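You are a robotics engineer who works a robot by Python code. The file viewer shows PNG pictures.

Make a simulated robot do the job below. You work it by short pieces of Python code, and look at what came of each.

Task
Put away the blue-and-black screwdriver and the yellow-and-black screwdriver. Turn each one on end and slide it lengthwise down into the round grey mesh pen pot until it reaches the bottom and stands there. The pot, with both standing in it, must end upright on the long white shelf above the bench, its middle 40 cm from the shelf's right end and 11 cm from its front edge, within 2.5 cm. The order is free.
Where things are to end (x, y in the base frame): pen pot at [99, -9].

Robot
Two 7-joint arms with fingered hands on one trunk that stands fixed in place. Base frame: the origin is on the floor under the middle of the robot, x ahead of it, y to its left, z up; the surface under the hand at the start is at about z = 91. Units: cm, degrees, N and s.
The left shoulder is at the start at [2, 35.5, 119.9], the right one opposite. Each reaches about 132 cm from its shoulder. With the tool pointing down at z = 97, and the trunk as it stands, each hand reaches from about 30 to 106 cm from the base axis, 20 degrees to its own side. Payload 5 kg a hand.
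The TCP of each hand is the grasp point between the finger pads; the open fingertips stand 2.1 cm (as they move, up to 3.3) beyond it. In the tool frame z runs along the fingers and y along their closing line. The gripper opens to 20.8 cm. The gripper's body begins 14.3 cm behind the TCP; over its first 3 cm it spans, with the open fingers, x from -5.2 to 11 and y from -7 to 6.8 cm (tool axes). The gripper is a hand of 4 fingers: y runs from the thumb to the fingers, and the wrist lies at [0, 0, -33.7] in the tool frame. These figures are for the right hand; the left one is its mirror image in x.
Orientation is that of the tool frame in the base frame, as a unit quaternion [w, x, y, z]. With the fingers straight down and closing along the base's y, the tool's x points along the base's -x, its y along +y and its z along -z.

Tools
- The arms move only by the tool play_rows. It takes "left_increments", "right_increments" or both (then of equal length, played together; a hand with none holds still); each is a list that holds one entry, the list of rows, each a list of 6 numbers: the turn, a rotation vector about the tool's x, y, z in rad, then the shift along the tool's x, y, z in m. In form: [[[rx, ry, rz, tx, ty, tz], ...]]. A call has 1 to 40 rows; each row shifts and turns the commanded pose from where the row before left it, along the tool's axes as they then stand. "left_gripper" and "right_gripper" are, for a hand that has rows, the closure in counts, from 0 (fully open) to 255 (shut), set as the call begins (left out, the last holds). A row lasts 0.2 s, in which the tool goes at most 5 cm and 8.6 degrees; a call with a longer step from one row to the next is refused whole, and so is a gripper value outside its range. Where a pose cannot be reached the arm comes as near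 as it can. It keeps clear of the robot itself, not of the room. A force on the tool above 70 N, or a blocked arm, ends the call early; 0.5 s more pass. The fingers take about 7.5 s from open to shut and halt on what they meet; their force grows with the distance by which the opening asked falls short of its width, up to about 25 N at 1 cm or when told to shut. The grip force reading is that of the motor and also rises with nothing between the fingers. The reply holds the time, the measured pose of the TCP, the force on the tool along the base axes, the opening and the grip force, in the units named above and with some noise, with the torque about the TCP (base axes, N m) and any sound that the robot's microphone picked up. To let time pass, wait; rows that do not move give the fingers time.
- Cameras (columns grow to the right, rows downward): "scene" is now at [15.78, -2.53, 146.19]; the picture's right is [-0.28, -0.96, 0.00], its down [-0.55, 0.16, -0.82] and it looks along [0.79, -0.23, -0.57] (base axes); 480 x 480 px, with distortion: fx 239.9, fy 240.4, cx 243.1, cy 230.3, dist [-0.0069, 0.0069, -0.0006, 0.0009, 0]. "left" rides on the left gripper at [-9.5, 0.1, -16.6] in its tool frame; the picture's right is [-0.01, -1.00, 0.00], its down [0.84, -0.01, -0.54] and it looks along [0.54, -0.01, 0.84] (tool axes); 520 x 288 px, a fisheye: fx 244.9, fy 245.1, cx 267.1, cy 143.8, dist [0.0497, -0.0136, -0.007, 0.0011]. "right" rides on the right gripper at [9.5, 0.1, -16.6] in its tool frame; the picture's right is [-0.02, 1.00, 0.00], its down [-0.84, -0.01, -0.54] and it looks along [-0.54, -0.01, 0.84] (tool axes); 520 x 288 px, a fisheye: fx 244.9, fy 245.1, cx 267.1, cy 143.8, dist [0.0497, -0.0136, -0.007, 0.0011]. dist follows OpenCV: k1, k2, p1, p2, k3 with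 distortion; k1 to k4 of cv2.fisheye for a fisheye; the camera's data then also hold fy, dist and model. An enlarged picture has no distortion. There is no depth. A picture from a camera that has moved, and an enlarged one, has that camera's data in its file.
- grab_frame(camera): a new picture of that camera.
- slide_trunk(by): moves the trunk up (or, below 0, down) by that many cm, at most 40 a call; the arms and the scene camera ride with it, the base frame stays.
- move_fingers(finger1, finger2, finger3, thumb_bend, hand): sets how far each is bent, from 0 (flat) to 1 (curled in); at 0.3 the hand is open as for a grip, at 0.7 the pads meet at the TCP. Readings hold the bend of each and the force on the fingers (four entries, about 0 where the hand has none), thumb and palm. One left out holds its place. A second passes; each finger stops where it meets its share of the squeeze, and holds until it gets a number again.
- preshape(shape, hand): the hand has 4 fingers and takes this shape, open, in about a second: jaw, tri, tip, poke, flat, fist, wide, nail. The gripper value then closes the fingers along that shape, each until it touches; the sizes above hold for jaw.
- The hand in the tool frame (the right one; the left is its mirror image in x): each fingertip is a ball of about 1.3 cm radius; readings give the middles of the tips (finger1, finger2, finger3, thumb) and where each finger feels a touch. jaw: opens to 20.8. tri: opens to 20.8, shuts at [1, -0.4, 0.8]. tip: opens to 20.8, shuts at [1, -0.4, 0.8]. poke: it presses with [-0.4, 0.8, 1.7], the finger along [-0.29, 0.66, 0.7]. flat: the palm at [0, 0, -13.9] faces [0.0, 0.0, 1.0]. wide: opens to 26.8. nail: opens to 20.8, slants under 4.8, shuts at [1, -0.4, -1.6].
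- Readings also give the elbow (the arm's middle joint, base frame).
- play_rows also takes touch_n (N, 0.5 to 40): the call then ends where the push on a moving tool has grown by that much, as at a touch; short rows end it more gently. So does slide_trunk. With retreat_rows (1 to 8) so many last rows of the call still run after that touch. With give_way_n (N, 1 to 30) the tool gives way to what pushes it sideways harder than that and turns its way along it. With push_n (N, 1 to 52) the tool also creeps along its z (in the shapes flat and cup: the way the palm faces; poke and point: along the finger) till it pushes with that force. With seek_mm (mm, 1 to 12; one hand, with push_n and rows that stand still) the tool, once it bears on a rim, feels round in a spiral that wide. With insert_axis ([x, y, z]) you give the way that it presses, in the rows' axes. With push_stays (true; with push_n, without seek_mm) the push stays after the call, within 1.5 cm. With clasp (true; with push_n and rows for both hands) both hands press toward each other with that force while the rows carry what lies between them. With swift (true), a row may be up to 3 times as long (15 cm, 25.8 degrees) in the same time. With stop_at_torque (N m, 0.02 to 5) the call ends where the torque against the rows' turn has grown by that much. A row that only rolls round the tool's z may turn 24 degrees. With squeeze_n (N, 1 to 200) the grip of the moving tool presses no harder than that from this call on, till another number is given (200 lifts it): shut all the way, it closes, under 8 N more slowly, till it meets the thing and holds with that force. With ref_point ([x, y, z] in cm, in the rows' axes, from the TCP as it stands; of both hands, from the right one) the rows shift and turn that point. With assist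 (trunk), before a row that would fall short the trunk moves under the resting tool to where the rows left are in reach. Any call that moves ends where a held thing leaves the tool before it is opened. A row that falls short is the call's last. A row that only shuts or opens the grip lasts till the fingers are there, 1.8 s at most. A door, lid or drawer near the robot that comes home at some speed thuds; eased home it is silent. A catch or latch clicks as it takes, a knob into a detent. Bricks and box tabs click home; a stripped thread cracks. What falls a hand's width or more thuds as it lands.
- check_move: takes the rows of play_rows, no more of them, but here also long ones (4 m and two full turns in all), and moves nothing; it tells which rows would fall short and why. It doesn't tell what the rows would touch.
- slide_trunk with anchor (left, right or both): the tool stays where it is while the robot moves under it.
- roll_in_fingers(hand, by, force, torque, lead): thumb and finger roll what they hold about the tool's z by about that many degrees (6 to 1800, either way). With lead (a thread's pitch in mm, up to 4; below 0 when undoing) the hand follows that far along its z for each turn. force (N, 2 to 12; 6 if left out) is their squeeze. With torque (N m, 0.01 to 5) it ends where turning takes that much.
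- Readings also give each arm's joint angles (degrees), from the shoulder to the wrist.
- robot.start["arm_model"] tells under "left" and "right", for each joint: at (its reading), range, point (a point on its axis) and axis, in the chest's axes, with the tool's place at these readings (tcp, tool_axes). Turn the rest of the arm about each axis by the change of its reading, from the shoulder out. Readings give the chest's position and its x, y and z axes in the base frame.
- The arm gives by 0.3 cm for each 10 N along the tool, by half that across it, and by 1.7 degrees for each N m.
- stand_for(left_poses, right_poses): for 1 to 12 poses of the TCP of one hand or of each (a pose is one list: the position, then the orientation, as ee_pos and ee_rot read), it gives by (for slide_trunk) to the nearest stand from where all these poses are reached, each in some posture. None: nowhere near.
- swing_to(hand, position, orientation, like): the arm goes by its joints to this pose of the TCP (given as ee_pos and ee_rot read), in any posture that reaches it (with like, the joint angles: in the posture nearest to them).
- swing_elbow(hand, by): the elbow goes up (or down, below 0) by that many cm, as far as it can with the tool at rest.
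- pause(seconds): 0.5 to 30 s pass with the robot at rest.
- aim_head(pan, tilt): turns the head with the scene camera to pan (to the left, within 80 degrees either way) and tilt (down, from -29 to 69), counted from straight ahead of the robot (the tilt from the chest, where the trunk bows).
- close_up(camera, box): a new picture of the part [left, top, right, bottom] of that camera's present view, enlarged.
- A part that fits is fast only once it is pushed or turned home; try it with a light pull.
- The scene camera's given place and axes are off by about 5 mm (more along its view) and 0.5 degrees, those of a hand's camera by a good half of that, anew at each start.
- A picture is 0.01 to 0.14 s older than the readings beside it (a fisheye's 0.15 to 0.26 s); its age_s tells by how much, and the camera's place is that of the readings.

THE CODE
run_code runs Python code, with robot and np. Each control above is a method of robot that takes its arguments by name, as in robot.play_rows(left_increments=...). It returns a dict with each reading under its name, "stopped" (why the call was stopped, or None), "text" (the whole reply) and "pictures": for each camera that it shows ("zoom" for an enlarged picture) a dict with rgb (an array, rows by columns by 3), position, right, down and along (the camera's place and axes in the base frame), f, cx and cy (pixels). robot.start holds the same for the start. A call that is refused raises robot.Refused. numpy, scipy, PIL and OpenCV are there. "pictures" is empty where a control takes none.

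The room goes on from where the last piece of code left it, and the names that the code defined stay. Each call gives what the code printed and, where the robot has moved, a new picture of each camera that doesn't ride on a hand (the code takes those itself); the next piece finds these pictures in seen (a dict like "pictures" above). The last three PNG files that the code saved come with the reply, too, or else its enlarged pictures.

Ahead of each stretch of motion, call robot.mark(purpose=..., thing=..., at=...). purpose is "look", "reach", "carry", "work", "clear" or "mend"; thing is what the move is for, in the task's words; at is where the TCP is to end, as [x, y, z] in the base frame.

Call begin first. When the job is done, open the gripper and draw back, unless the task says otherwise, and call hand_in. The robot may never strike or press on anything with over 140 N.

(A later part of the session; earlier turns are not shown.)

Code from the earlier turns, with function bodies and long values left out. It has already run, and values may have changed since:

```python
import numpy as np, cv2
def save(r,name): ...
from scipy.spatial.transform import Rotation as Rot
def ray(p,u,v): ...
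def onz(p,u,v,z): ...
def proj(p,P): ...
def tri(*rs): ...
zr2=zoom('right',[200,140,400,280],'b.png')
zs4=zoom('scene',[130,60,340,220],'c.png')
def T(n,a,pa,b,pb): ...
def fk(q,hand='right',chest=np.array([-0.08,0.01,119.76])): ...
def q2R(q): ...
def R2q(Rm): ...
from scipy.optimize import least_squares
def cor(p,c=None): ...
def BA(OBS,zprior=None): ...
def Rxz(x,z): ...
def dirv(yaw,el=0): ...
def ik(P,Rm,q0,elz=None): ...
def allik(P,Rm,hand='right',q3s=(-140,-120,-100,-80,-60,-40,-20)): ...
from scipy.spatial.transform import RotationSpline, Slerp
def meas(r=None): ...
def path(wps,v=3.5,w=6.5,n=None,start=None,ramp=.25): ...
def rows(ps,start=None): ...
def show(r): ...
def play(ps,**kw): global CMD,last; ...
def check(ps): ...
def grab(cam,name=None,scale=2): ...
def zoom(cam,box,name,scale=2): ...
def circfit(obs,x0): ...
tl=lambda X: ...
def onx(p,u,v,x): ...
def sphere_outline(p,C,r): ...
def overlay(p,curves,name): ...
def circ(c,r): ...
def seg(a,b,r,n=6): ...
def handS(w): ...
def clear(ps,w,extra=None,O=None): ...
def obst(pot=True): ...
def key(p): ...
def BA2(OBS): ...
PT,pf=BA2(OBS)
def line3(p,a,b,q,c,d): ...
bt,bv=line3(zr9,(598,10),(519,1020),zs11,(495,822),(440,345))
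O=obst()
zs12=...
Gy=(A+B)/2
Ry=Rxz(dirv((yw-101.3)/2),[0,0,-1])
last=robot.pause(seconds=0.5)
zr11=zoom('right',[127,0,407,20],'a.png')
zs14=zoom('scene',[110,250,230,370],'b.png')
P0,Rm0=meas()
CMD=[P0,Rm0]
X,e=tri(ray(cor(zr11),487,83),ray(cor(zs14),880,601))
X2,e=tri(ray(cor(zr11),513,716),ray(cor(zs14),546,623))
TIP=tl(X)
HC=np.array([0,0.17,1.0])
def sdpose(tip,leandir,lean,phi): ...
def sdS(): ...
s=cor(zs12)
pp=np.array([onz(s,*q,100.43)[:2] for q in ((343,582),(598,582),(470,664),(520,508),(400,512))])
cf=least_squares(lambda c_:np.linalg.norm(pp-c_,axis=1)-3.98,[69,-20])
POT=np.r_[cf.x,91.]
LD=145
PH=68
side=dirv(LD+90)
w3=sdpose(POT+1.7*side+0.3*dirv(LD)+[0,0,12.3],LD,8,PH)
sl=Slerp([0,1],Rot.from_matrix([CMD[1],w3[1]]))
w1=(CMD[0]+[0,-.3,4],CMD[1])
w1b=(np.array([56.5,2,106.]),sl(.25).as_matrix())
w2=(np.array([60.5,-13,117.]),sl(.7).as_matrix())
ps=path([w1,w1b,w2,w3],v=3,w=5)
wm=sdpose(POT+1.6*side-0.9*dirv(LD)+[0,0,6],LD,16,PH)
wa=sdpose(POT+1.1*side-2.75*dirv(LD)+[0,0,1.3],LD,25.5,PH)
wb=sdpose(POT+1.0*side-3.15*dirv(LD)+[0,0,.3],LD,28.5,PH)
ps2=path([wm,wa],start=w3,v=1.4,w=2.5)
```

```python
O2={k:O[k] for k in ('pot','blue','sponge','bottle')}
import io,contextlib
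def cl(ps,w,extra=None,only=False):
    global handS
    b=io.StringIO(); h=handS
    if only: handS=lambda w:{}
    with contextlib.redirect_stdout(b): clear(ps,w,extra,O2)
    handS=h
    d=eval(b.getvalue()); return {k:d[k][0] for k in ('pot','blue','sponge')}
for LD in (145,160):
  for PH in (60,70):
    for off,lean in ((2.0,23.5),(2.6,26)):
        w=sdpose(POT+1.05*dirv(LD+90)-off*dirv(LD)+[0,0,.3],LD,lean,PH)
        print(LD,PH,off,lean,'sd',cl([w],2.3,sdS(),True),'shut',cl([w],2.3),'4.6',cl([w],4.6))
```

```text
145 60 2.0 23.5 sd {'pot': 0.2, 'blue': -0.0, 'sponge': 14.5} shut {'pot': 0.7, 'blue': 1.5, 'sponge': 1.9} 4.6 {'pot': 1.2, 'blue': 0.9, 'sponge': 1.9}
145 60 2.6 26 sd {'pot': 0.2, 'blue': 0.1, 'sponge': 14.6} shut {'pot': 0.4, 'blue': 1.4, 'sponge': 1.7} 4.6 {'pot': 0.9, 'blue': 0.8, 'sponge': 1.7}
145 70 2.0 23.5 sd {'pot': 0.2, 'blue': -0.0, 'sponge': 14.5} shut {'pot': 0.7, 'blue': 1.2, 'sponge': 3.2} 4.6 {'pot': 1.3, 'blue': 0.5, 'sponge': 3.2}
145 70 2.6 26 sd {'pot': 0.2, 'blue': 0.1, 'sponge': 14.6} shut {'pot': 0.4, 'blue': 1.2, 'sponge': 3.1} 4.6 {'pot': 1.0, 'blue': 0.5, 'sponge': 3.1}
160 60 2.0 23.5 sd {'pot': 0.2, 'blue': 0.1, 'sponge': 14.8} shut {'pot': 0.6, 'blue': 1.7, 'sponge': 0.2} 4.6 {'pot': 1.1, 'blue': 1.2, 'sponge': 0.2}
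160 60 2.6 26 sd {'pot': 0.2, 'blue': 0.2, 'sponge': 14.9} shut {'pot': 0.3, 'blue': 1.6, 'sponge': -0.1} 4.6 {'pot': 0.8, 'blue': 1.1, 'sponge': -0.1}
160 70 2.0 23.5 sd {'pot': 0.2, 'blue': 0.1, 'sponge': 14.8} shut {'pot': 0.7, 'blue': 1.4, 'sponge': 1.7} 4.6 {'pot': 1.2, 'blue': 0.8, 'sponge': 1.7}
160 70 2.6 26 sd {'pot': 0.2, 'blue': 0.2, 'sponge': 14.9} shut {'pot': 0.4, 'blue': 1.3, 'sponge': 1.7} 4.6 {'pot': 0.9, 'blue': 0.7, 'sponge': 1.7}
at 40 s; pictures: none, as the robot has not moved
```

```python
LD=145;PH=62; side=dirv(LD+90)
w3=sdpose(POT+1.7*side+0.3*dirv(LD)+[0,0,12.3],LD,8,PH)
sl=Slerp([0,1],Rot.from_matrix([CMD[1],w3[1]]))
w1=(CMD[0]+[0,-.3,4],CMD[1])
w1b=(np.array([56.5,2,106.]),sl(.25).as_matrix())
w2=(np.array([60.5,-13,117.]),sl(.7).as_matrix())
ps=path([w1,w1b,w2,w3],v=2.6,w=4.5); clear(ps[3:],2.3,sdS(),O)
wb=sdpose(POT+1.15*side-2.4*dirv(LD)+[0,0,.3],LD,25,PH)
r=robot.check_move(right_increments=[rows(ps+[wb])]); print(r['text'])
if 'every row is in reach' in r['text']:
    robot.mark(purpose='carry',thing='yellow-and-black screwdriver',at=[float(v) for v in wb[0]])
    play(ps)
    zr12=zoom('right',[127,0,407,20],'a.png'); zs15=zoom('scene',[190,150,330,290],'b.png')
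```

```text
{'bottle': (6.4, 'f1-1', 25), 'sponge': (14.6, 'cam', 25), 'stamp': (10.7, 'shaft', 23), 'pot': (2.5, 'shaft', 19), 'blue': (2.5, 'shaft', 25), 'lefthand': (7.3, 'wrist', 5), 'table': (2.6, 'handle', 0), 'shelf': (13.3, 'f-1-1', 25)}
every row is in reach
right fingertips at the last pose, as now bent (base frame): [[63.8, -18.4, 102.2], [61.8, -16.6, 107.4], [65.7, -18.6, 109.2], [67.5, -20.3, 103.9]]
t 46.4 stopped None
   ee_pos [65.61, -20.65, 119.01]
   ee_rot [0.601, -0.413, 0.611, 0.309]
   wrist_force [0.2, 1.3, -0.3]
   moment [-0.01, 0.0, 0.04]
   gripper_width 2.15
   gripper_force 20.0
   shape jaw
   bend [0.66, 0.66, 0.67, 0.66]
   finger forces [19.6, 15.4, 15.5, 0.1, 17.0, 0.1]
   fingertips [[2.93, 2.28, 0.82], [-2.91, 2.49, 0.75], [-2.91, -2.11, 0.83], [3.06, -2.07, 0.86]]
   touch [[2.86, 1.39, 0.97], [-2.74, 1.59, 0.91], [-2.35, -1.36, 0.63], [2.76, -1.27, 1.05]]
   joint angles [61.3, 74.7, -55.0, 128.3, -57.6, 18.0, 49.7]
   elbow [17.33, -83.82, 113.86]
   err [-0.02  0.19  0.06] [-0.28 -0.19 -0.03]
at 46 s; pictures: scene, a.png, b.png
```

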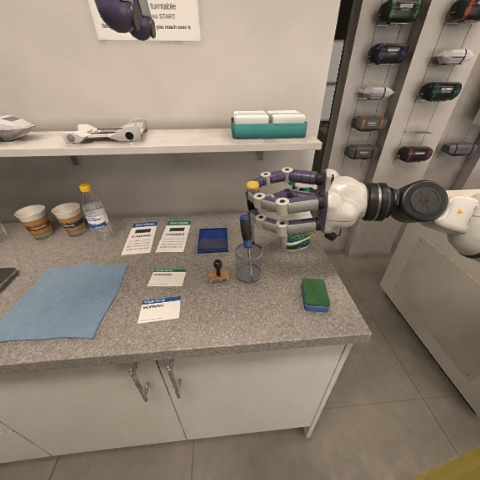

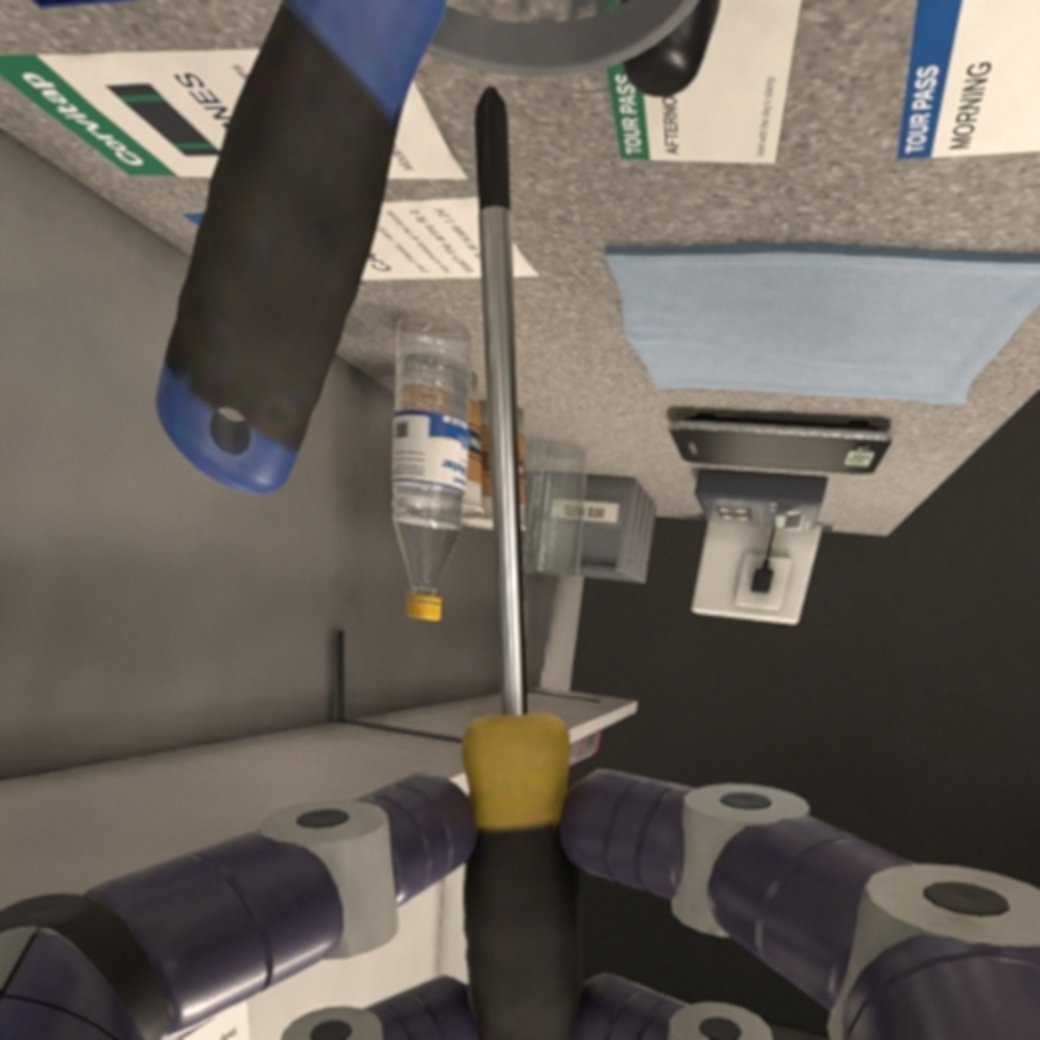

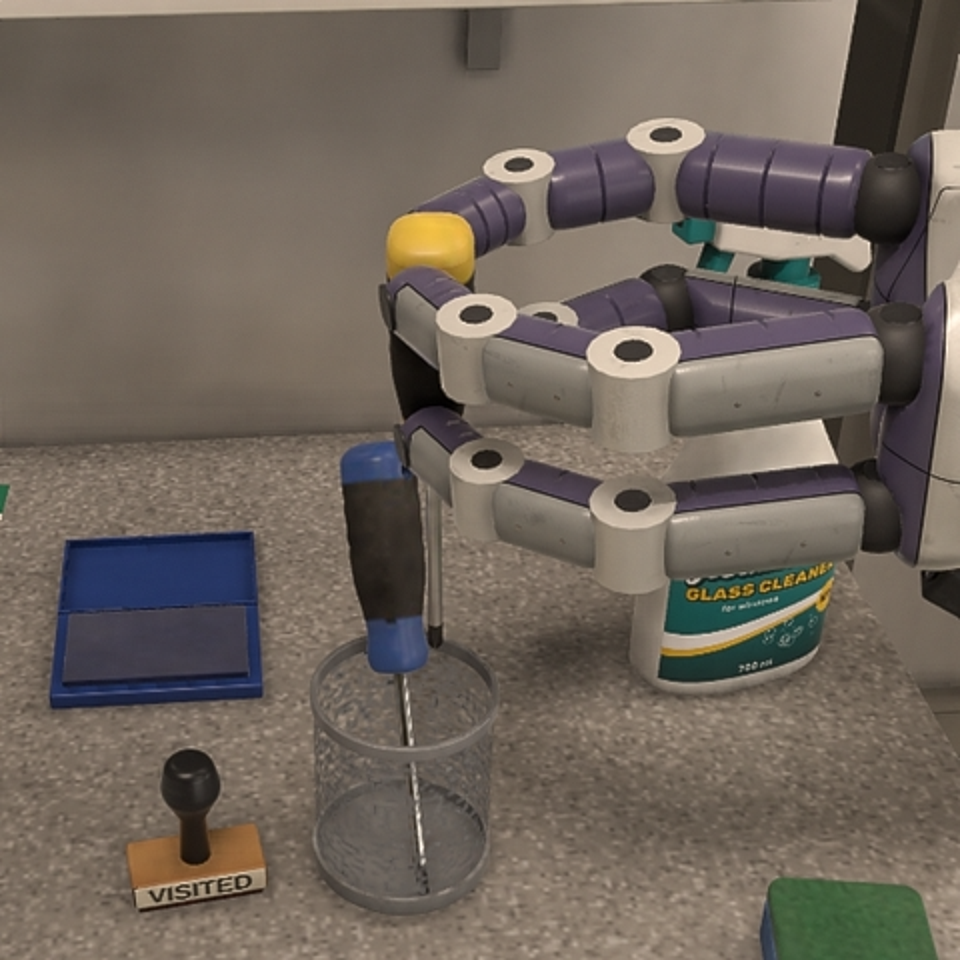

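```python
P0,Rm0=meas(); CMD=[P0,Rm0]
X,e=tri(ray(cor(zr12),492,87),ray(cor(zs15),435,651)); print(X,e,tl(X),TIP,P0+Rm0@TIP)
bt2,bv2=line3(zr12,(342,60),(235,410),zs15,(422,860),(381,485)); print(bt2,bv2,bt,bv, bt2+11*bv2, bt+11*bv)
wm=sdpose(POT+1.7*side-0.8*dirv(LD)+[0,0,6],LD,15,PH)
wa=sdpose(POT+1.25*side-2.15*dirv(LD)+[0,0,1.3],LD,22.5,PH)
wb=sdpose(POT+1.15*side-2.4*dirv(LD)+[0,0,.3],LD,24.5,PH)
ps=path([wm,wa],v=1.3,w=2.5)
for w in ps+[wb]: print((w[0]+w[1]@TIP),cl([w],2.2,sdS(),True),cl([w],2.2))
```

```text
[ 67.89 -20.91 103.05] [0.04, 0.04] [15.97 -0.22  2.26] [15.66 -0.22  2.07] [ 67.78 -21.03 103.36]
[ 65.44 -19.98  91.3 ] [ 0.5  -0.03  0.86] [ 65.07 -19.89  91.3 ] [ 0.51 -0.03  0.86] [ 70.97 -20.31 100.8 ] [ 70.72 -20.19 100.74]
[ 67.8  -21.05 103.18] {'pot': 3.4, 'blue': 2.4, 'sponge': 17.4} {'pot': 13.6, 'blue': 7.7, 'sponge': 14.5}
[ 67.84 -21.12 102.63] {'pot': 2.9, 'blue': 2.1, 'sponge': 17.1} {'pot': 13.0, 'blue': 7.3, 'sponge': 13.9}
[ 67.92 -21.23 101.71] {'pot': 2.3, 'blue': 1.6, 'sponge': 16.6} {'pot': 12.0, 'blue': 6.6, 'sponge': 13.0}
[ 68.06 -21.36 100.53] {'pot': 1.8, 'blue': 1.4, 'sponge': 15.9} {'pot': 10.7, 'blue': 5.9, 'sponge': 11.8}
[ 68.22 -21.49  99.36] {'pot': 1.8, 'blue': 1.4, 'sponge': 15.4} {'pot': 9.5, 'blue': 5.2, 'sponge': 10.6}
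[ 68.42 -21.62  98.2 ] {'pot': 1.8, 'blue': 1.1, 'sponge': 15.0} {'pot': 8.2, 'blue': 4.6, 'sponge': 9.4}
[ 68.64 -21.76  97.05] {'pot': 1.7, 'blue': 1.0, 'sponge': 14.6} {'pot': 7.0, 'blue': 4.1, 'sponge': 8.2}
[ 68.9  -21.89  95.92] {'pot': 1.6, 'blue': 0.9, 'sponge': 14.3} {'pot': 5.7, 'blue': 3.5, 'sponge': 7.0}
[ 69.19 -21.99  94.82] {'pot': 1.6, 'blue': 0.8, 'sponge': 14.2} {'pot': 4.4, 'blue': 2.9, 'sponge': 5.9}
[ 69.51 -22.08  93.74] {'pot': 1.4, 'blue': 0.7, 'sponge': 14.2} {'pot': 3.2, 'blue': 2.3, 'sponge': 4.8}
[ 69.78 -22.13  92.93] {'pot': 1.4, 'blue': 0.5, 'sponge': 14.3} {'pot': 2.3, 'blue': 1.9, 'sponge': 3.9}
[ 69.96 -22.16  92.46] {'pot': 1.3, 'blue': 0.4, 'sponge': 14.3} {'pot': 1.7, 'blue': 1.7, 'sponge': 3.4}
[ 70.02 -22.17  92.3 ] {'pot': 1.1, 'blue': 0.4, 'sponge': 14.4} {'pot': 1.5, 'blue': 1.7, 'sponge': 3.2}
[ 70.28 -22.24  91.3 ] {'pot': 0.3, 'blue': 0.2, 'sponge': 14.4} {'pot': 0.5, 'blue': 1.4, 'sponge': 2.1}
at 46 s; pictures: none, as the robot has not moved
```

```python
TIP=np.array([15.88,-0.16,2.2])
wm=sdpose(POT+1.7*side-0.8*dirv(LD)+[0,0,6],LD,15,PH)
wa=sdpose(POT+1.25*side-2.15*dirv(LD)+[0,0,1.2],LD,22.7,PH)
wb=sdpose(POT+1.15*side-2.55*dirv(LD)+[0,0,-.2],LD,25.3,PH)
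play(path([wm,wa],v=1.2,w=2.5))
play(path([wb],v=0.22,ramp=0),touch_n=2)
P0,Rm0=meas(); print('tip',P0+Rm0@TIP); u=Rm0@(HC-TIP)/np.linalg.norm(HC-TIP); print(np.degrees(np.arccos(u[2])))
zr13=zoom('right',[127,0,407,20],'a.png'); zs16=zoom('scene',[200,190,300,290],'b.png')
```

```text
t 49.4 stopped None
   ee_pos [64.51, -19.46, 107.1]
   ee_rot [0.631, -0.482, 0.568, 0.217]
   wrist_force [0.7, -0.2, -0.7]
   moment [0.0, -0.04, -0.01]
   gripper_width 2.12
   gripper_force 19.8
   shape jaw
   bend [0.66, 0.66, 0.67, 0.66]
   finger forces [20.1, 15.5, 15.5, 0.0, 16.9, 0.0]
   fingertips [[2.93, 2.28, 0.82], [-2.91, 2.49, 0.75], [-2.91, -2.11, 0.83], [3.06, -2.07, 0.86]]
   touch [[2.79, 1.38, 0.97], [-2.71, 1.53, 0.91], [-2.33, -1.42, 0.69], [2.8, -1.16, 1.07]]
   joint angles [48.7, 74.1, -56.4, 130.4, -63.9, 10.3, 30.2]
   elbow [15.97, -83.73, 110.19]
   err [-0.1   0.12  0.03] [ 0.24  0.05 -0.02]
t 51.5 stopped stopped in row 8 (right hand): the force on the tool changed by as much as was asked; the commanded pose now lies on the row's line, as far along as the tool got
   ee_pos [64.36, -19.23, 105.98]
   ee_rot [0.634, -0.49, 0.564, 0.201]
   wrist_force [0.6, 0.2, 1.2]
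   moment [-0.01, -0.05, -0.02]
   gripper_width 2.12
   gripper_force 19.3
   shape jaw
   bend [0.66, 0.66, 0.67, 0.66]
   finger forces [19.4, 15.9, 16.2, 0.1, 17.1, 0.0]
   fingertips [[2.93, 2.28, 0.82], [-2.91, 2.49, 0.75], [-2.91, -2.11, 0.83], [3.06, -2.07, 0.86]]
   touch [[2.78, 1.4, 1.01], [-2.74, 1.62, 0.9], [-2.26, -1.38, 0.74], [2.78, -1.19, 1.05]]
   joint angles [50.1, 74.2, -59.7, 130.9, -68.5, 8.3, 31.6]
   elbow [16.38, -83.84, 110.6]
   err [-0.09  0.11  0.59] [ 0.34  0.64 -0.39]
tip [ 70.13 -22.16  91.31]
24.578447920915583
at 51 s; pictures: scene, a.png, b.png
```

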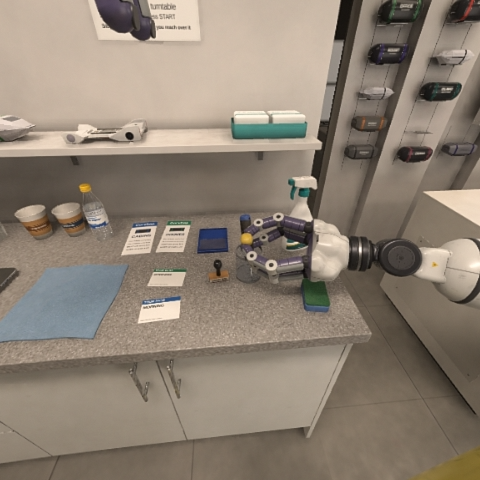

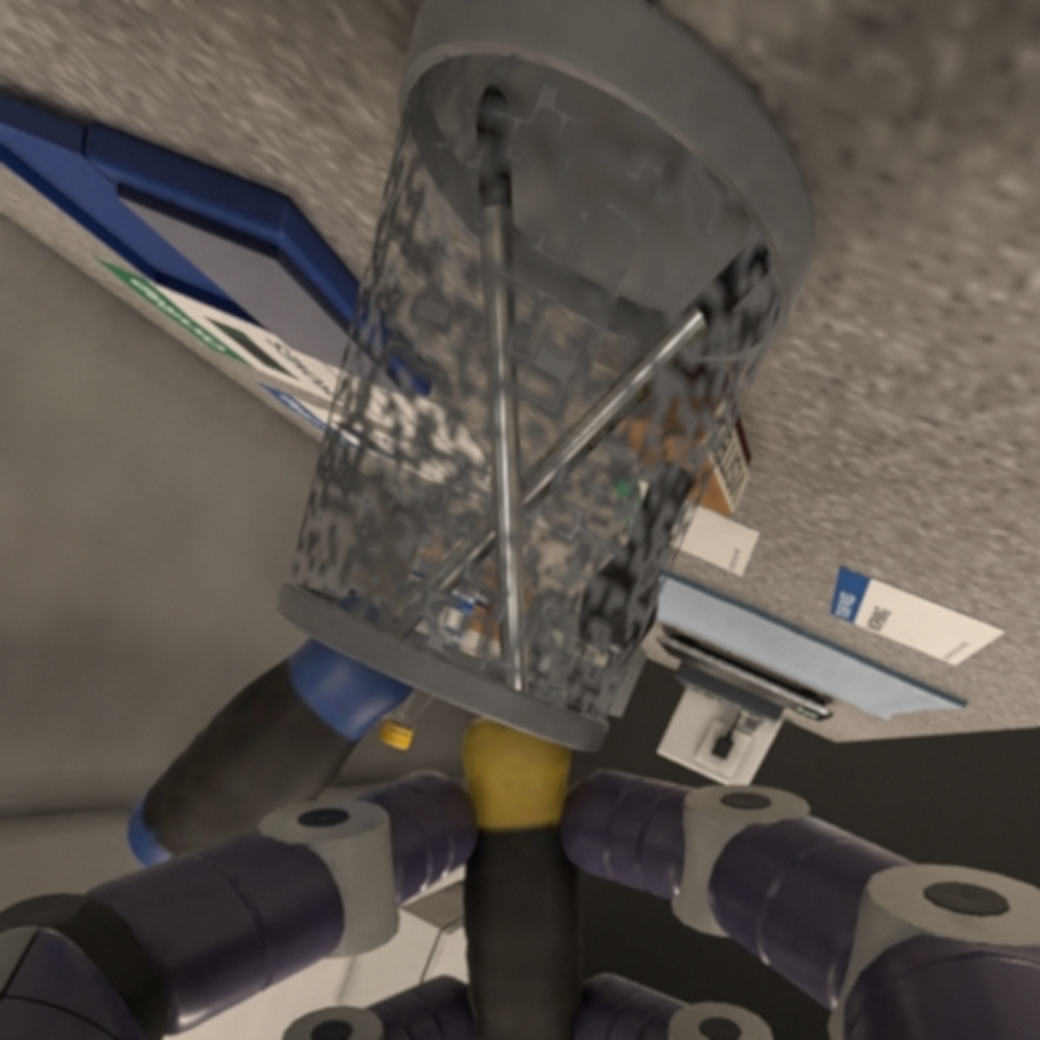

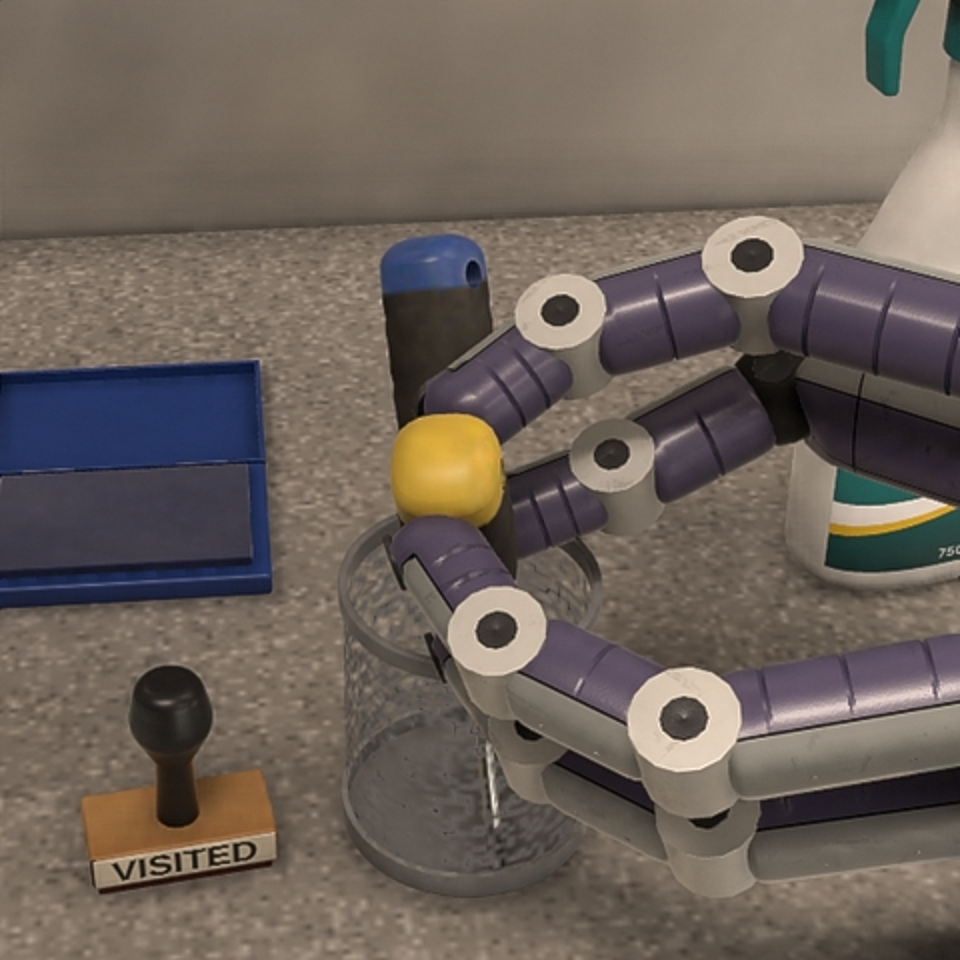

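```python
robot.mark(purpose='clear',thing='yellow-and-black screwdriver',at=[float(v) for v in CMD[0]-5*CMD[1][:,2]])
play([tuple(CMD)]*6,right_gripper=195)
zr14=zoom('right',[127,0,407,100],'a.png'); zs17=zoom('scene',[200,190,300,290],'b.png')
```

```text
t 53.4 stopped None
   ee_pos [64.37, -19.23, 105.97]
   ee_rot [0.635, -0.492, 0.561, 0.199]
   wrist_force [-0.1, 0.7, 0.2]
   mean force [-0.12, -0.04, 0.18]
   moment [-0.02, -0.01, 0.02]
   gripper_width 5.04
   gripper_force 0.0
   shape jaw
   bend [0.61, 0.6, 0.61, 0.6]
   finger forces [0.0, 0.1, 0.0, 0.0, 0.0, 0.1]
   fingertips [[2.93, 3.79, 0.75], [-2.94, 3.85, 0.77], [-2.95, -3.69, 0.77], [2.98, -3.78, 0.79]]
   joint angles [49.7, 74.2, -59.3, 130.9, -68.3, 8.2, 31.0]
   elbow [16.11, -83.73, 110.35]
   err [ 0.01  0.   -0.01] [-0.15 -0.44  0.13]
at 53 s; pictures: scene, a.png, b.png
```

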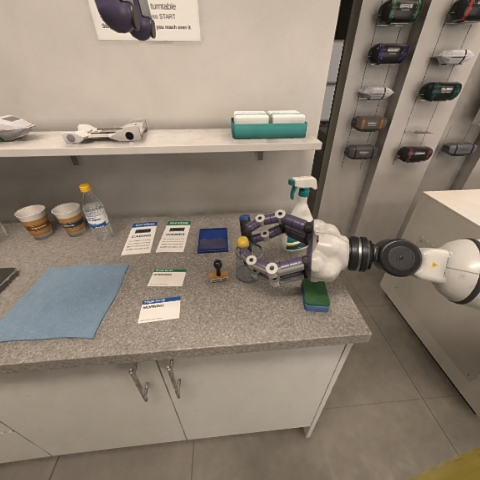

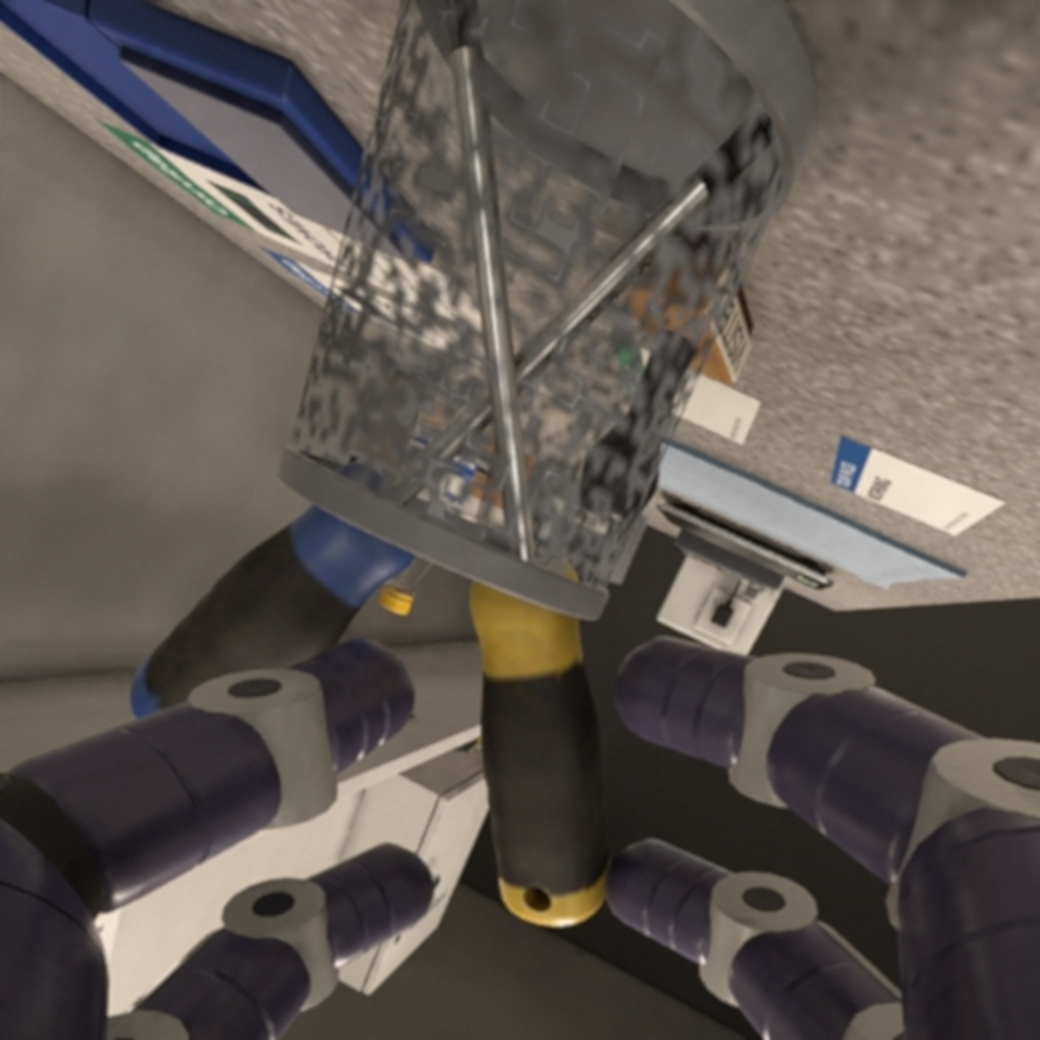

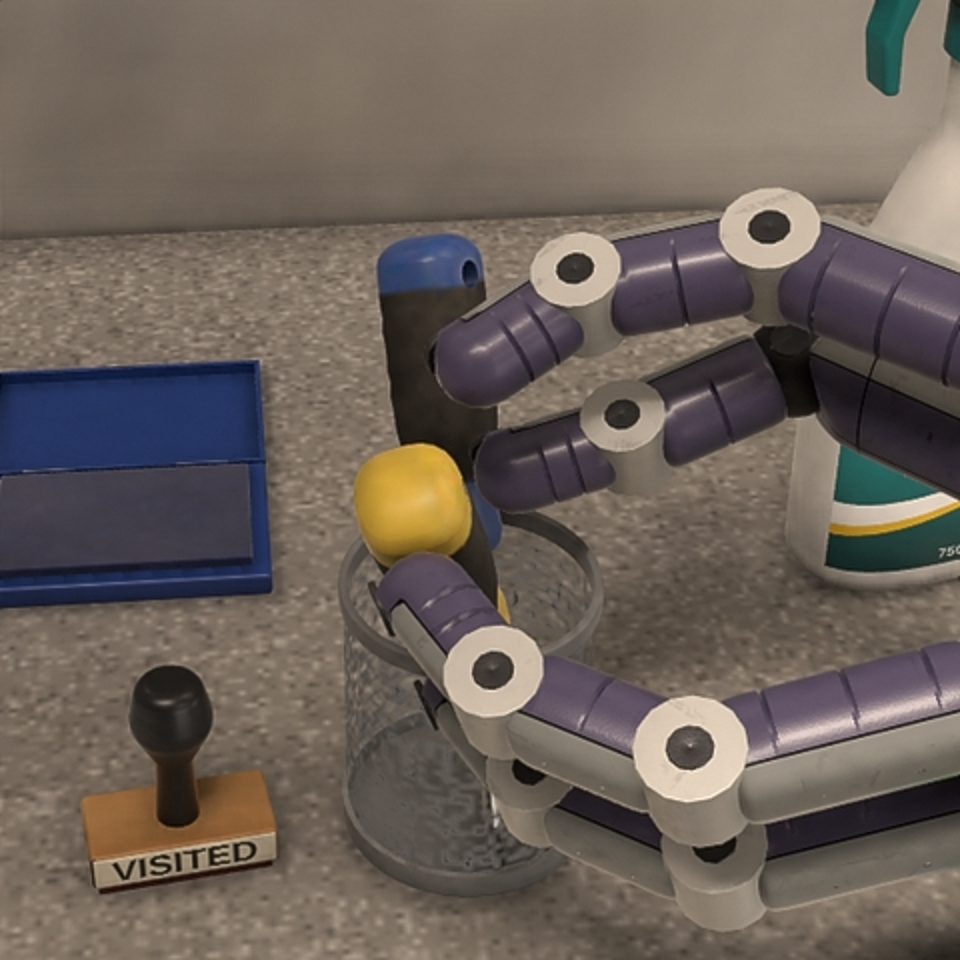

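```python
P0,Rm0=meas(); CMD=[P0,Rm0]
yb_,e=tri(ray(cor(zr14),552,885),ray(cor(zs17),414,505)); print('yellow butt',yb_,e,tl(yb_))
o,d=ray(cor(zr14),463,48)
ts=np.linspace(10,30,2000); pts=o+ts[:,None]*d; k=np.argmin(abs(pts[:,2]-92.6)); yv=yb_-pts[k]; print(np.linalg.norm(yv)); yv/=np.linalg.norm(yv)
yt=yb_-yv*(yb_[2]-91.3)/yv[2]; print(yt,yt-POT,'lean',np.degrees(np.arccos(yv[2])),'dir',np.degrees(np.arctan2(yv[1],yv[0])))
def sdobs(t,v): return seg(t,t+10*v,.3,20)+seg(t+11.2*v,t+13*v,1.4,3)+seg(t+14.5*v,t+19.2*v,1.7,6)
bt=np.array([65.35,-20.0,91.3]); bv=dirv(-2,59.3)
O['blue']=sdobs(bt,bv); O['yellow']=sdobs(yt,yv)
def potpose(c,phi,beta=35,h=4.8):
    Rm=Rxz(-dirv(phi,90-beta),dirv(phi,-beta)); return np.array(c)+[0,0,h]-0.8*Rm[:,2],Rm
for phi in (60,65,70):
    g=potpose(POT,phi); print(phi); clear([g],11,None,O); clear([g],7.6,None,O)
s=cor(zs4); r=cor(zr2); zsft=PT['shelfc'][2]
print('edge',onz(s,878,491,zsft),onz(s,0,511,zsft),onz(r,163,390,zsft),onz(r,885,386,zsft))
print('back',onz(s,100,432,zsft),onz(s,450,427,zsft),onz(r,700,626,zsft),onz(r,890,623,zsft))
print('box',onz(s,474,474,zsft),onz(r,608,459,zsft),'car',onz(s,48,485,zsft),onz(s,78,442,zsft))
```

```text
yellow butt [ 63.35 -16.5  108.3 ] [0.09, 0.09] [-3.23  1.08  1.52]
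18.13372364933781
[ 70.84 -22.87  91.3 ] [ 1.87 -2.95  0.3 ] lean 30.053872354164714 dir 139.6664525427446
60
{'bottle': (3.4, 'f1-1', 0), 'sponge': (1.8, 'cam', 0), 'stamp': (4.3, 'f-11', 0), 'pot': (1.4, 'f-1-1', 0), 'blue': (2.5, 'f11', 0), 'lefthand': (45.9, 'palm', 0), 'yellow': (2.5, 'f-11', 0), 'table': (0.9, 'f11', 0), 'shelf': (20.3, 'palm', 0)}
{'bottle': (4.1, 'f1-1', 0), 'sponge': (1.8, 'cam', 0), 'stamp': (3.9, 'f-11', 0), 'pot': (-0.3, 'f-11', 0), 'blue': (1.0, 'f11', 0), 'lefthand': (45.9, 'palm', 0), 'yellow': (1.0, 'f1-1', 0), 'table': (0.9, 'f11', 0), 'shelf': (20.3, 'palm', 0)}
65
{'bottle': (3.3, 'f1-1', 0), 'sponge': (1.9, 'cam', 0), 'stamp': (4.9, 'f-11', 0), 'pot': (1.4, 'f-1-1', 0), 'blue': (2.4, 'f11', 0), 'lefthand': (46.7, 'palm', 0), 'yellow': (2.5, 'f-11', 0), 'table': (0.9, 'f11', 0), 'shelf': (19.3, 'palm', 0)}
{'bottle': (3.8, 'f1-1', 0), 'sponge': (1.9, 'cam', 0), 'stamp': (4.4, 'f-11', 0), 'pot': (-0.2, 'f-11', 0), 'blue': (0.9, 'f11', 0), 'lefthand': (46.7, 'palm', 0), 'yellow': (1.2, 'f1-1', 0), 'table': (0.9, 'f11', 0), 'shelf': (19.3, 'palm', 0)}
70
{'bottle': (3.0, 'f1-1', 0), 'sponge': (2.5, 'cam', 0), 'stamp': (5.5, 'f-11', 0), 'pot': (1.4, 'f-11', 0), 'blue': (2.3, 'f11', 0), 'lefthand': (47.5, 'palm', 0), 'yellow': (2.7, 'f-11', 0), 'table': (0.9, 'f11', 0), 'shelf': (18.3, 'palm', 0)}
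{'bottle': (3.4, 'f1-1', 0), 'sponge': (2.5, 'cam', 0), 'stamp': (4.8, 'f-11', 0), 'pot': (-0.3, 'f-1-1', 0), 'blue': (0.8, 'f11', 0), 'lefthand': (47.5, 'palm', 0), 'yellow': (1.3, 'f1-1', 0), 'table': (0.9, 'f11', 0), 'shelf': (18.3, 'palm', 0)}
edge [ 80.84 -46.16 126.88] [ 91.43   8.81 126.88] [ 80.91 -46.19 126.88] [ 88.81  -5.18 126.88]
back [113.5    3.44 126.88] [107.84 -23.6  126.88] [109.74 -16.   126.88] [111.97  -3.14 126.88]
box [ 92.45 -21.7  126.88] [ 91.77 -21.24 126.88] car [ 97.28   6.35 126.88] [110.25   4.96 126.88]
at 53 s; pictures: none, as the robot has not moved
```

```python
PH3=64; g=potpose(POT,PH3); f=dirv(PH3)
sl=Slerp([0,1],Rot.from_matrix([CMD[1],g[1]]))
w1=(CMD[0]+CMD[1]@[0,0.3,-3.5],CMD[1])
w2=(POT-8.5*f+1.8*dirv(PH3+90)+[0,0,11.5],sl(.55).as_matrix())
w3=(g[0]-7*f+[0,0,1.2],g[1])
w4=(g[0]-3.5*f+[0,0,.3],g[1])
psA=path([w1,w2,w3,w4,g],v=1.4,w=5,ramp=.18)
print(len(psA))
prev=tuple(CMD)
for i,w in enumerate(psA):
    op=min(11,5+0.555*(i+1.3)); b=io.StringIO()
    with contextlib.redirect_stdout(b): clear([prev],op,None,O)
    d=eval(b.getvalue()); print(i,round(op,1),prev[0],{k:d[k][0] for k in ('pot','blue','yellow','sponge','bottle','table')}); prev=w
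SH=np.array([99.15,-9.0,126.9]); PHS=-8
def carry(wps,start,**kw):
    ps=path(wps,start=start,**kw); out=[]
    for p,Rm in ps:
        a=Rot.from_matrix(Rm@start[1].T).as_rotvec()[2]
        out.append((p,Rot.from_rotvec([0,0,a]).as_matrix()@start[1]))
    return out
CW=[potpose(POT+[0,0,4],PH3),potpose([69.5,-17.5,113],40),potpose([75,-13.5,128],14),potpose([85,-10.5,131],-1),potpose(SH+[-3,0,3.6],PHS),potpose(SH+[0,0,1.3],PHS)]
psC=carry(CW,g,v=2.3,w=4,ramp=.2); print(len(psC))
cu=np.array([80.87,-46.17,126.9]); U=dirv(79.1); Nn=dirv(-10.9)
O3={k:O[k] for k in ('bottle','sponge','stamp','lefthand')}
O3['box']=[(cu+26.3*U+n*Nn+[0,0,h],1.1) for n in np.arange(7,20,1.) for h in (1,2.5,4.5,6.5)]
O3['car']=[(cu+55.5*U+n*Nn+[0,0,h],1.1) for n in np.arange(7,20,1.) for h in (1,2.5,4.5)]
def load(g):
    inv=lambda l:[(g[1].T@(a-g[0]),r) for a,r in l]
    return {'Lpot':inv(O['pot']+[(POT+4*dirv(a)+[0,0,.2],.2) for a in range(0,360,15)]),'Lb':inv(O['blue']),'Ly':inv(O['yellow'])}
clear(psC[2:-5],7.6,load(g),O3); clear([potpose(SH,PHS)],10.5,None,O3)
print(robot.check_move(right_increments=[rows(psA[1::2]+[g]+psC[1::2]+[potpose(SH,PHS)])])['text'])
allik(*potpose(SH,PHS),q3s=(-120,-100,-80,-60))
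```

```text
21
0 5.7 [ 64.37 -19.23 105.97] {'pot': 1.6, 'blue': 0.8, 'yellow': 0.0, 'sponge': 2.4, 'bottle': 9.0, 'table': 5.4}
1 6.3 [ 64.25 -19.36 106.  ] {'pot': 1.9, 'blue': 0.9, 'yellow': 0.4, 'sponge': 2.5, 'bottle': 8.9, 'table': 5.4}
2 6.8 [ 63.89 -19.74 106.09] {'pot': 2.4, 'blue': 1.2, 'yellow': 0.9, 'sponge': 2.5, 'bottle': 8.8, 'table': 5.5}
3 7.4 [ 63.29 -20.39 106.18] {'pot': 3.0, 'blue': 1.9, 'yellow': 1.6, 'sponge': 2.7, 'bottle': 8.8, 'table': 5.6}
4 7.9 [ 62.54 -21.38 106.24] {'pot': 3.6, 'blue': 3.0, 'yellow': 2.6, 'sponge': 2.7, 'bottle': 8.8, 'table': 5.7}
5 8.5 [ 62.34 -22.68 106.18] {'pot': 3.8, 'blue': 3.9, 'yellow': 3.3, 'sponge': 2.8, 'bottle': 8.2, 'table': 5.7}
6 9.1 [ 62.5  -23.93 105.72] {'pot': 3.8, 'blue': 4.6, 'yellow': 3.9, 'sponge': 3.1, 'bottle': 7.2, 'table': 5.9}
7 9.6 [ 62.74 -25.04 105.01] {'pot': 3.9, 'blue': 5.4, 'yellow': 4.4, 'sponge': 3.8, 'bottle': 6.2, 'table': 6.1}
8 10.2 [ 63.04 -25.97 104.14] {'pot': 4.1, 'blue': 5.6, 'yellow': 4.8, 'sponge': 4.5, 'bottle': 5.3, 'table': 6.4}
9 10.7 [ 63.38 -26.6  103.19] {'pot': 4.5, 'blue': 5.3, 'yellow': 5.0, 'sponge': 5.1, 'bottle': 4.3, 'table': 6.3}
10 11 [ 63.77 -26.77 102.09] {'pot': 4.7, 'blue': 4.8, 'yellow': 4.8, 'sponge': 4.9, 'bottle': 3.6, 'table': 5.5}
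11 11 [ 64.16 -26.78 100.83] {'pot': 3.6, 'blue': 4.4, 'yellow': 4.5, 'sponge': 4.7, 'bottle': 3.1, 'table': 4.6}
12 11 [ 64.58 -26.79  99.56] {'pot': 2.8, 'blue': 4.5, 'yellow': 4.3, 'sponge': 4.3, 'bottle': 2.6, 'table': 3.7}
13 11 [ 65.08 -26.8   98.31] {'pot': 2.7, 'blue': 4.7, 'yellow': 4.2, 'sponge': 3.9, 'bottle': 2.1, 'table': 2.8}
14 11 [ 65.83 -26.65  97.26] {'pot': 2.7, 'blue': 4.9, 'yellow': 3.7, 'sponge': 3.5, 'bottle': 1.4, 'table': 1.9}
15 11 [ 66.4  -25.5   96.88] {'pot': 2.1, 'blue': 4.1, 'yellow': 3.0, 'sponge': 3.0, 'bottle': 1.2, 'table': 1.5}
16 11 [ 66.88 -24.26  96.65] {'pot': 1.6, 'blue': 3.4, 'yellow': 2.5, 'sponge': 2.4, 'bottle': 1.4, 'table': 1.3}
17 11 [ 67.44 -23.05  96.47] {'pot': 1.3, 'blue': 2.9, 'yellow': 2.3, 'sponge': 2.0, 'bottle': 1.8, 'table': 1.1}
18 11 [ 67.99 -21.94  96.34] {'pot': 1.2, 'blue': 2.7, 'yellow': 2.3, 'sponge': 1.9, 'bottle': 2.4, 'table': 1.0}
19 11 [ 68.37 -21.14  96.28] {'pot': 1.2, 'blue': 2.4, 'yellow': 2.6, 'sponge': 1.9, 'bottle': 2.8, 'table': 0.9}
20 11 [ 68.61 -20.67  96.26] {'pot': 1.3, 'blue': 2.4, 'yellow': 2.6, 'sponge': 1.8, 'bottle': 3.2, 'table': 0.9}
36
{'bottle': (3.9, 'f1-1', 2), 'sponge': (3.2, 'cam', 0), 'stamp': (2.0, 'Lpot', 0), 'lefthand': (8.1, 'wrist', 22), 'box': (3.5, 'f1-1', 28), 'car': (7.3, 'f11', 28), 'table': (1.4, 'Lpot', 0), 'shelf': (3.3, 'Lpot', 28)}
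{'bottle': (24.5, 'f1-1', 0), 'sponge': (49.5, 'cam', 0), 'stamp': (34.3, 'cam', 0), 'lefthand': (18.6, 'wrist', 0), 'box': (2.0, 'f1-1', 0), 'car': (4.5, 'f11', 0), 'table': (36.8, 'f11', 0), 'shelf': (0.6, 'f11', 0)}
every row is in reach
right fingertips at the last pose, as now bent (base frame): [[98.1, -5.2, 129.2], [101.4, -5.6, 133.9], [100.4, -13.0, 133.9], [97.0, -12.7, 129.1]]
   [ 133.    9. -120.   76.] el [ 40. -41. 153.] A [-97.  63. 166.] ok B [ 83. -63. -14.] ok
   [ 121.   14. -100.   76.] el [ 45. -44. 145.] A [-112.   76.  163.] ok B [ 68. -76. -17.] ok
   [108.  14. -80.  76.] el [ 50. -44. 136.] A [-128.   88.  156.] ok B [ 52. -88. -24.] ok
   [ 96.   9. -60.  76.] el [ 52. -41. 127.] A [-145.   97.  146.] ok B [ 35. -97. -34.] ok
at 53 s; pictures: scene
```

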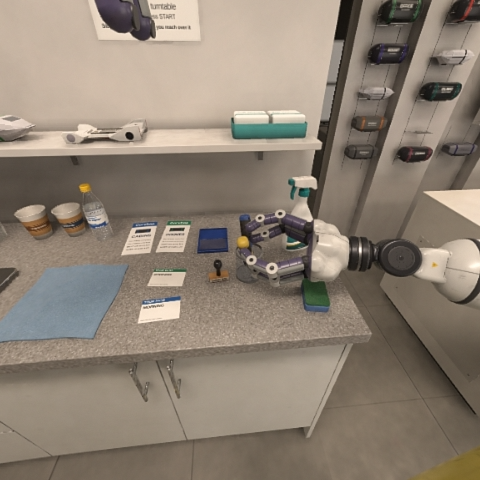

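```python
PH3=58; g=potpose(POT,PH3,h=4.9); f=dirv(PH3); lf=dirv(PH3+90)
sl=Slerp([0,1],Rot.from_matrix([CMD[1],g[1]]))
w1=(CMD[0]+CMD[1]@[0,0.2,-3.2],CMD[1])
w2=(POT-7.6*f+2.2*lf+[0,0,11.5],sl(.55).as_matrix())
w3=(g[0]-6.3*f+0.4*lf+[0,0,1.4],g[1])
w4=(g[0]-3.2*f+[0,0,.3],g[1])
psA=path([w1,w2,w3,w4,g],v=1.25,w=4.5,ramp=.18)
prev=tuple(CMD); mins={}
for i,w in enumerate(psA+[g]):
    op=min(11,5+0.555*(i+1.3)); b=io.StringIO()
    with contextlib.redirect_stdout(b): clear([prev],op,None,O)
    d=eval(b.getvalue()); prev=w
    if i>1:
        for k in d: mins[k]=min(mins.get(k,99),d[k][0])
print(len(psA),mins)
r=robot.check_move(right_increments=[rows(psA)]); print(r['text'])
if 'every row is in reach' in r['text'] and min(mins.values())>0.6 and mins['bottle']>2:
    robot.mark(purpose='reach',thing='round grey mesh pen pot',at=[float(v) for v in g[0]])
    play(psA,right_gripper=120)
    r4=grab('right','a.png'); zs18=zoom('scene',[200,190,320,310],'b.png')
```

```text
22 {'bottle': 2.7, 'sponge': 1.9, 'stamp': 4.1, 'pot': 1.1, 'blue': 1.1, 'lefthand': 43.5, 'yellow': 0.8, 'table': 1.0, 'shelf': 19.4}
every row is in reach
right fingertips at the last pose, as now bent (base frame): [[64.9, -19.5, 93.4], [66.6, -16.6, 98.2], [73.0, -20.6, 98.2], [71.3, -23.5, 93.3]]
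t 58.1 stopped None
   ee_pos [68.59, -20.59, 96.24]
   ee_rot [0.403, -0.43, 0.776, 0.225]
   wrist_force [-1.0, 0.2, -0.2]
   moment [0.02, -0.01, -0.02]
   gripper_width 10.99
   gripper_force 0.1
   shape jaw
   bend [0.49, 0.49, 0.49, 0.49]
   finger forces [0.0, 0.0, 0.0, 0.0, 0.0, 0.0]
   fingertips [[2.9, 6.81, 0.74], [-2.93, 6.66, 0.91], [-2.85, -6.84, 0.73], [2.97, -6.78, 0.75]]
   joint angles [62.6, 65.2, -63.2, 123.7, -95.2, 42.5, 86.2]
   elbow [24.32, -80.29, 110.3]
   err [-0.04 -0.12 -0.12] [0.06 0.14 0.06]
at 58 s; pictures: scene, a.png, b.png
```

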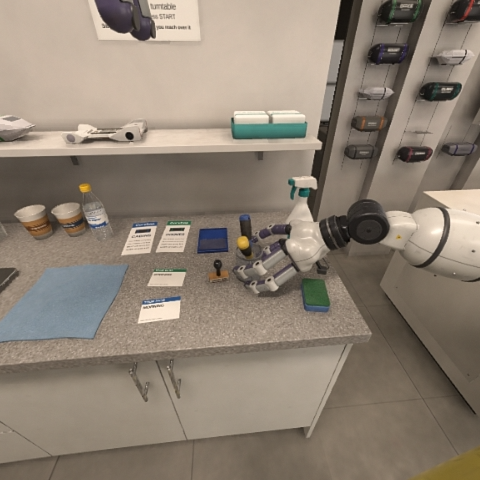

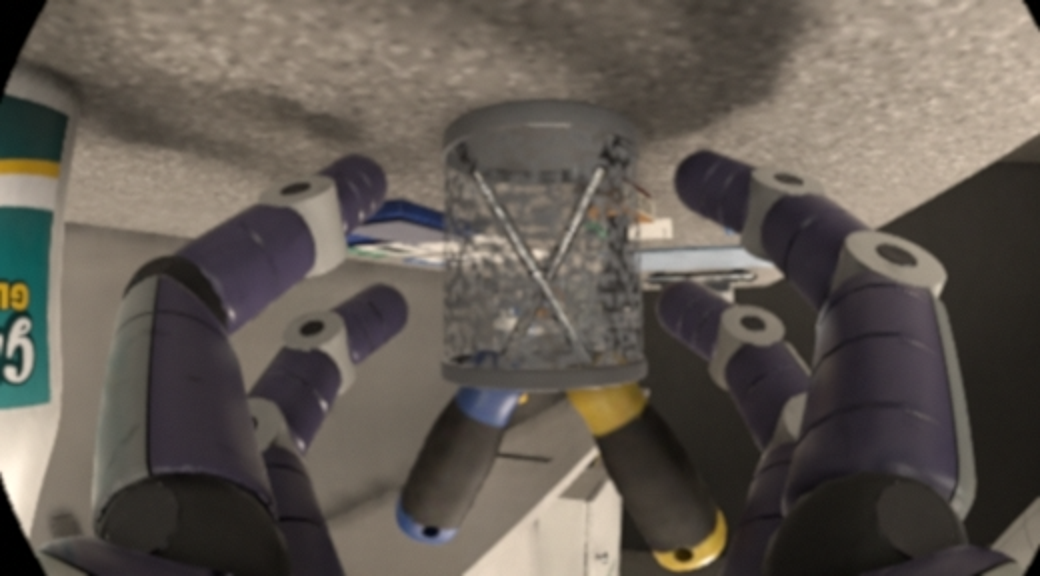

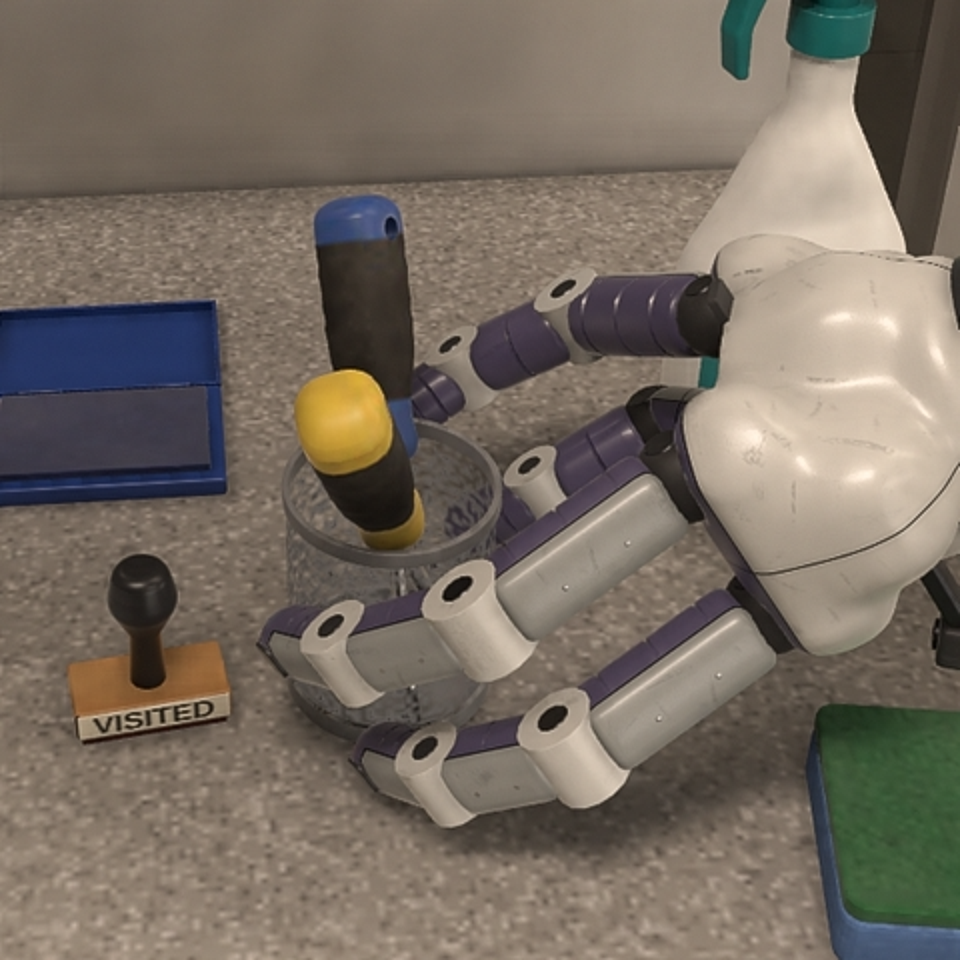

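```python
P0,Rm0=meas(); CMD=[P0,Rm0]
o,d1=ray(cor(r4),441,372);_,d2=ray(cor(r4),646,367)
h=lambda d:d[:2]/np.linalg.norm(d[:2]); m=h(d1)+h(d2); m/=np.linalg.norm(m); dist=4.11/np.sin(np.arccos(h(d1)@m))
print('pot by hand cam',o[:2]+dist*m)
s=cor(zs18); pp=np.array([onz(s,*q,100.43)[:2] for q in ((285,487),(499,487),(390,554),(440,430))])
cf=least_squares(lambda c_:np.linalg.norm(pp-c_,axis=1)-3.98,[69,-20]); print('pot by scene',cf.x,cf.fun)
pc=o[:2]+m*((cf.x-o[:2])@m); print(pc)
POT=np.r_[pc,91.]; assert np.linalg.norm(pc-[68.97,-19.92])<.8
g=potpose(POT,PH3,h=4.85)
ps=path([g],n=3,ramp=0); ps+=[ps[-1]]*7
play(ps,right_gripper=255,squeeze_n=14)
r5=grab('right','a.png'); zs19=zoom('scene',[200,190,320,310],'b.png')
```

```text
pot by hand cam [ 68.77 -19.89]
pot by scene [ 68.91 -19.89] [-0.02  0.03 -0.09 -0.1 ]
[ 68.81 -19.82]
t 60.3 stopped None
   ee_pos [68.6, -20.33, 96.35]
   ee_rot [0.403, -0.43, 0.776, 0.225]
   wrist_force [0.6, 0.4, 0.5]
   mean force [0.16, -0.11, -0.08]
   moment [-0.07, 0.02, -0.03]
   gripper_width 6.71
   gripper_force 14.0
   shape jaw
   bend [0.57, 0.57, 0.58, 0.57]
   finger forces [10.8, 11.6, 10.0, 0.0, 13.0, 0.1]
   fingertips [[2.84, 4.74, 0.73], [-2.89, 4.68, 0.78], [-2.8, -4.4, 0.84], [2.83, -4.62, 0.81]]
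   touch [[2.68, 3.83, 1.09], [-2.8, 3.63, 0.72], [-2.67, -3.55, 0.52], [2.79, -3.64, 1.0]]
   joint angles [62.6, 65.0, -63.2, 123.9, -95.7, 42.7, 86.8]
   elbow [24.62, -80.23, 110.07]
   err [0.14 0.05 0.04] [0.06 0.14 0.06]
at 60 s; pictures: scene, a.png, b.png
```

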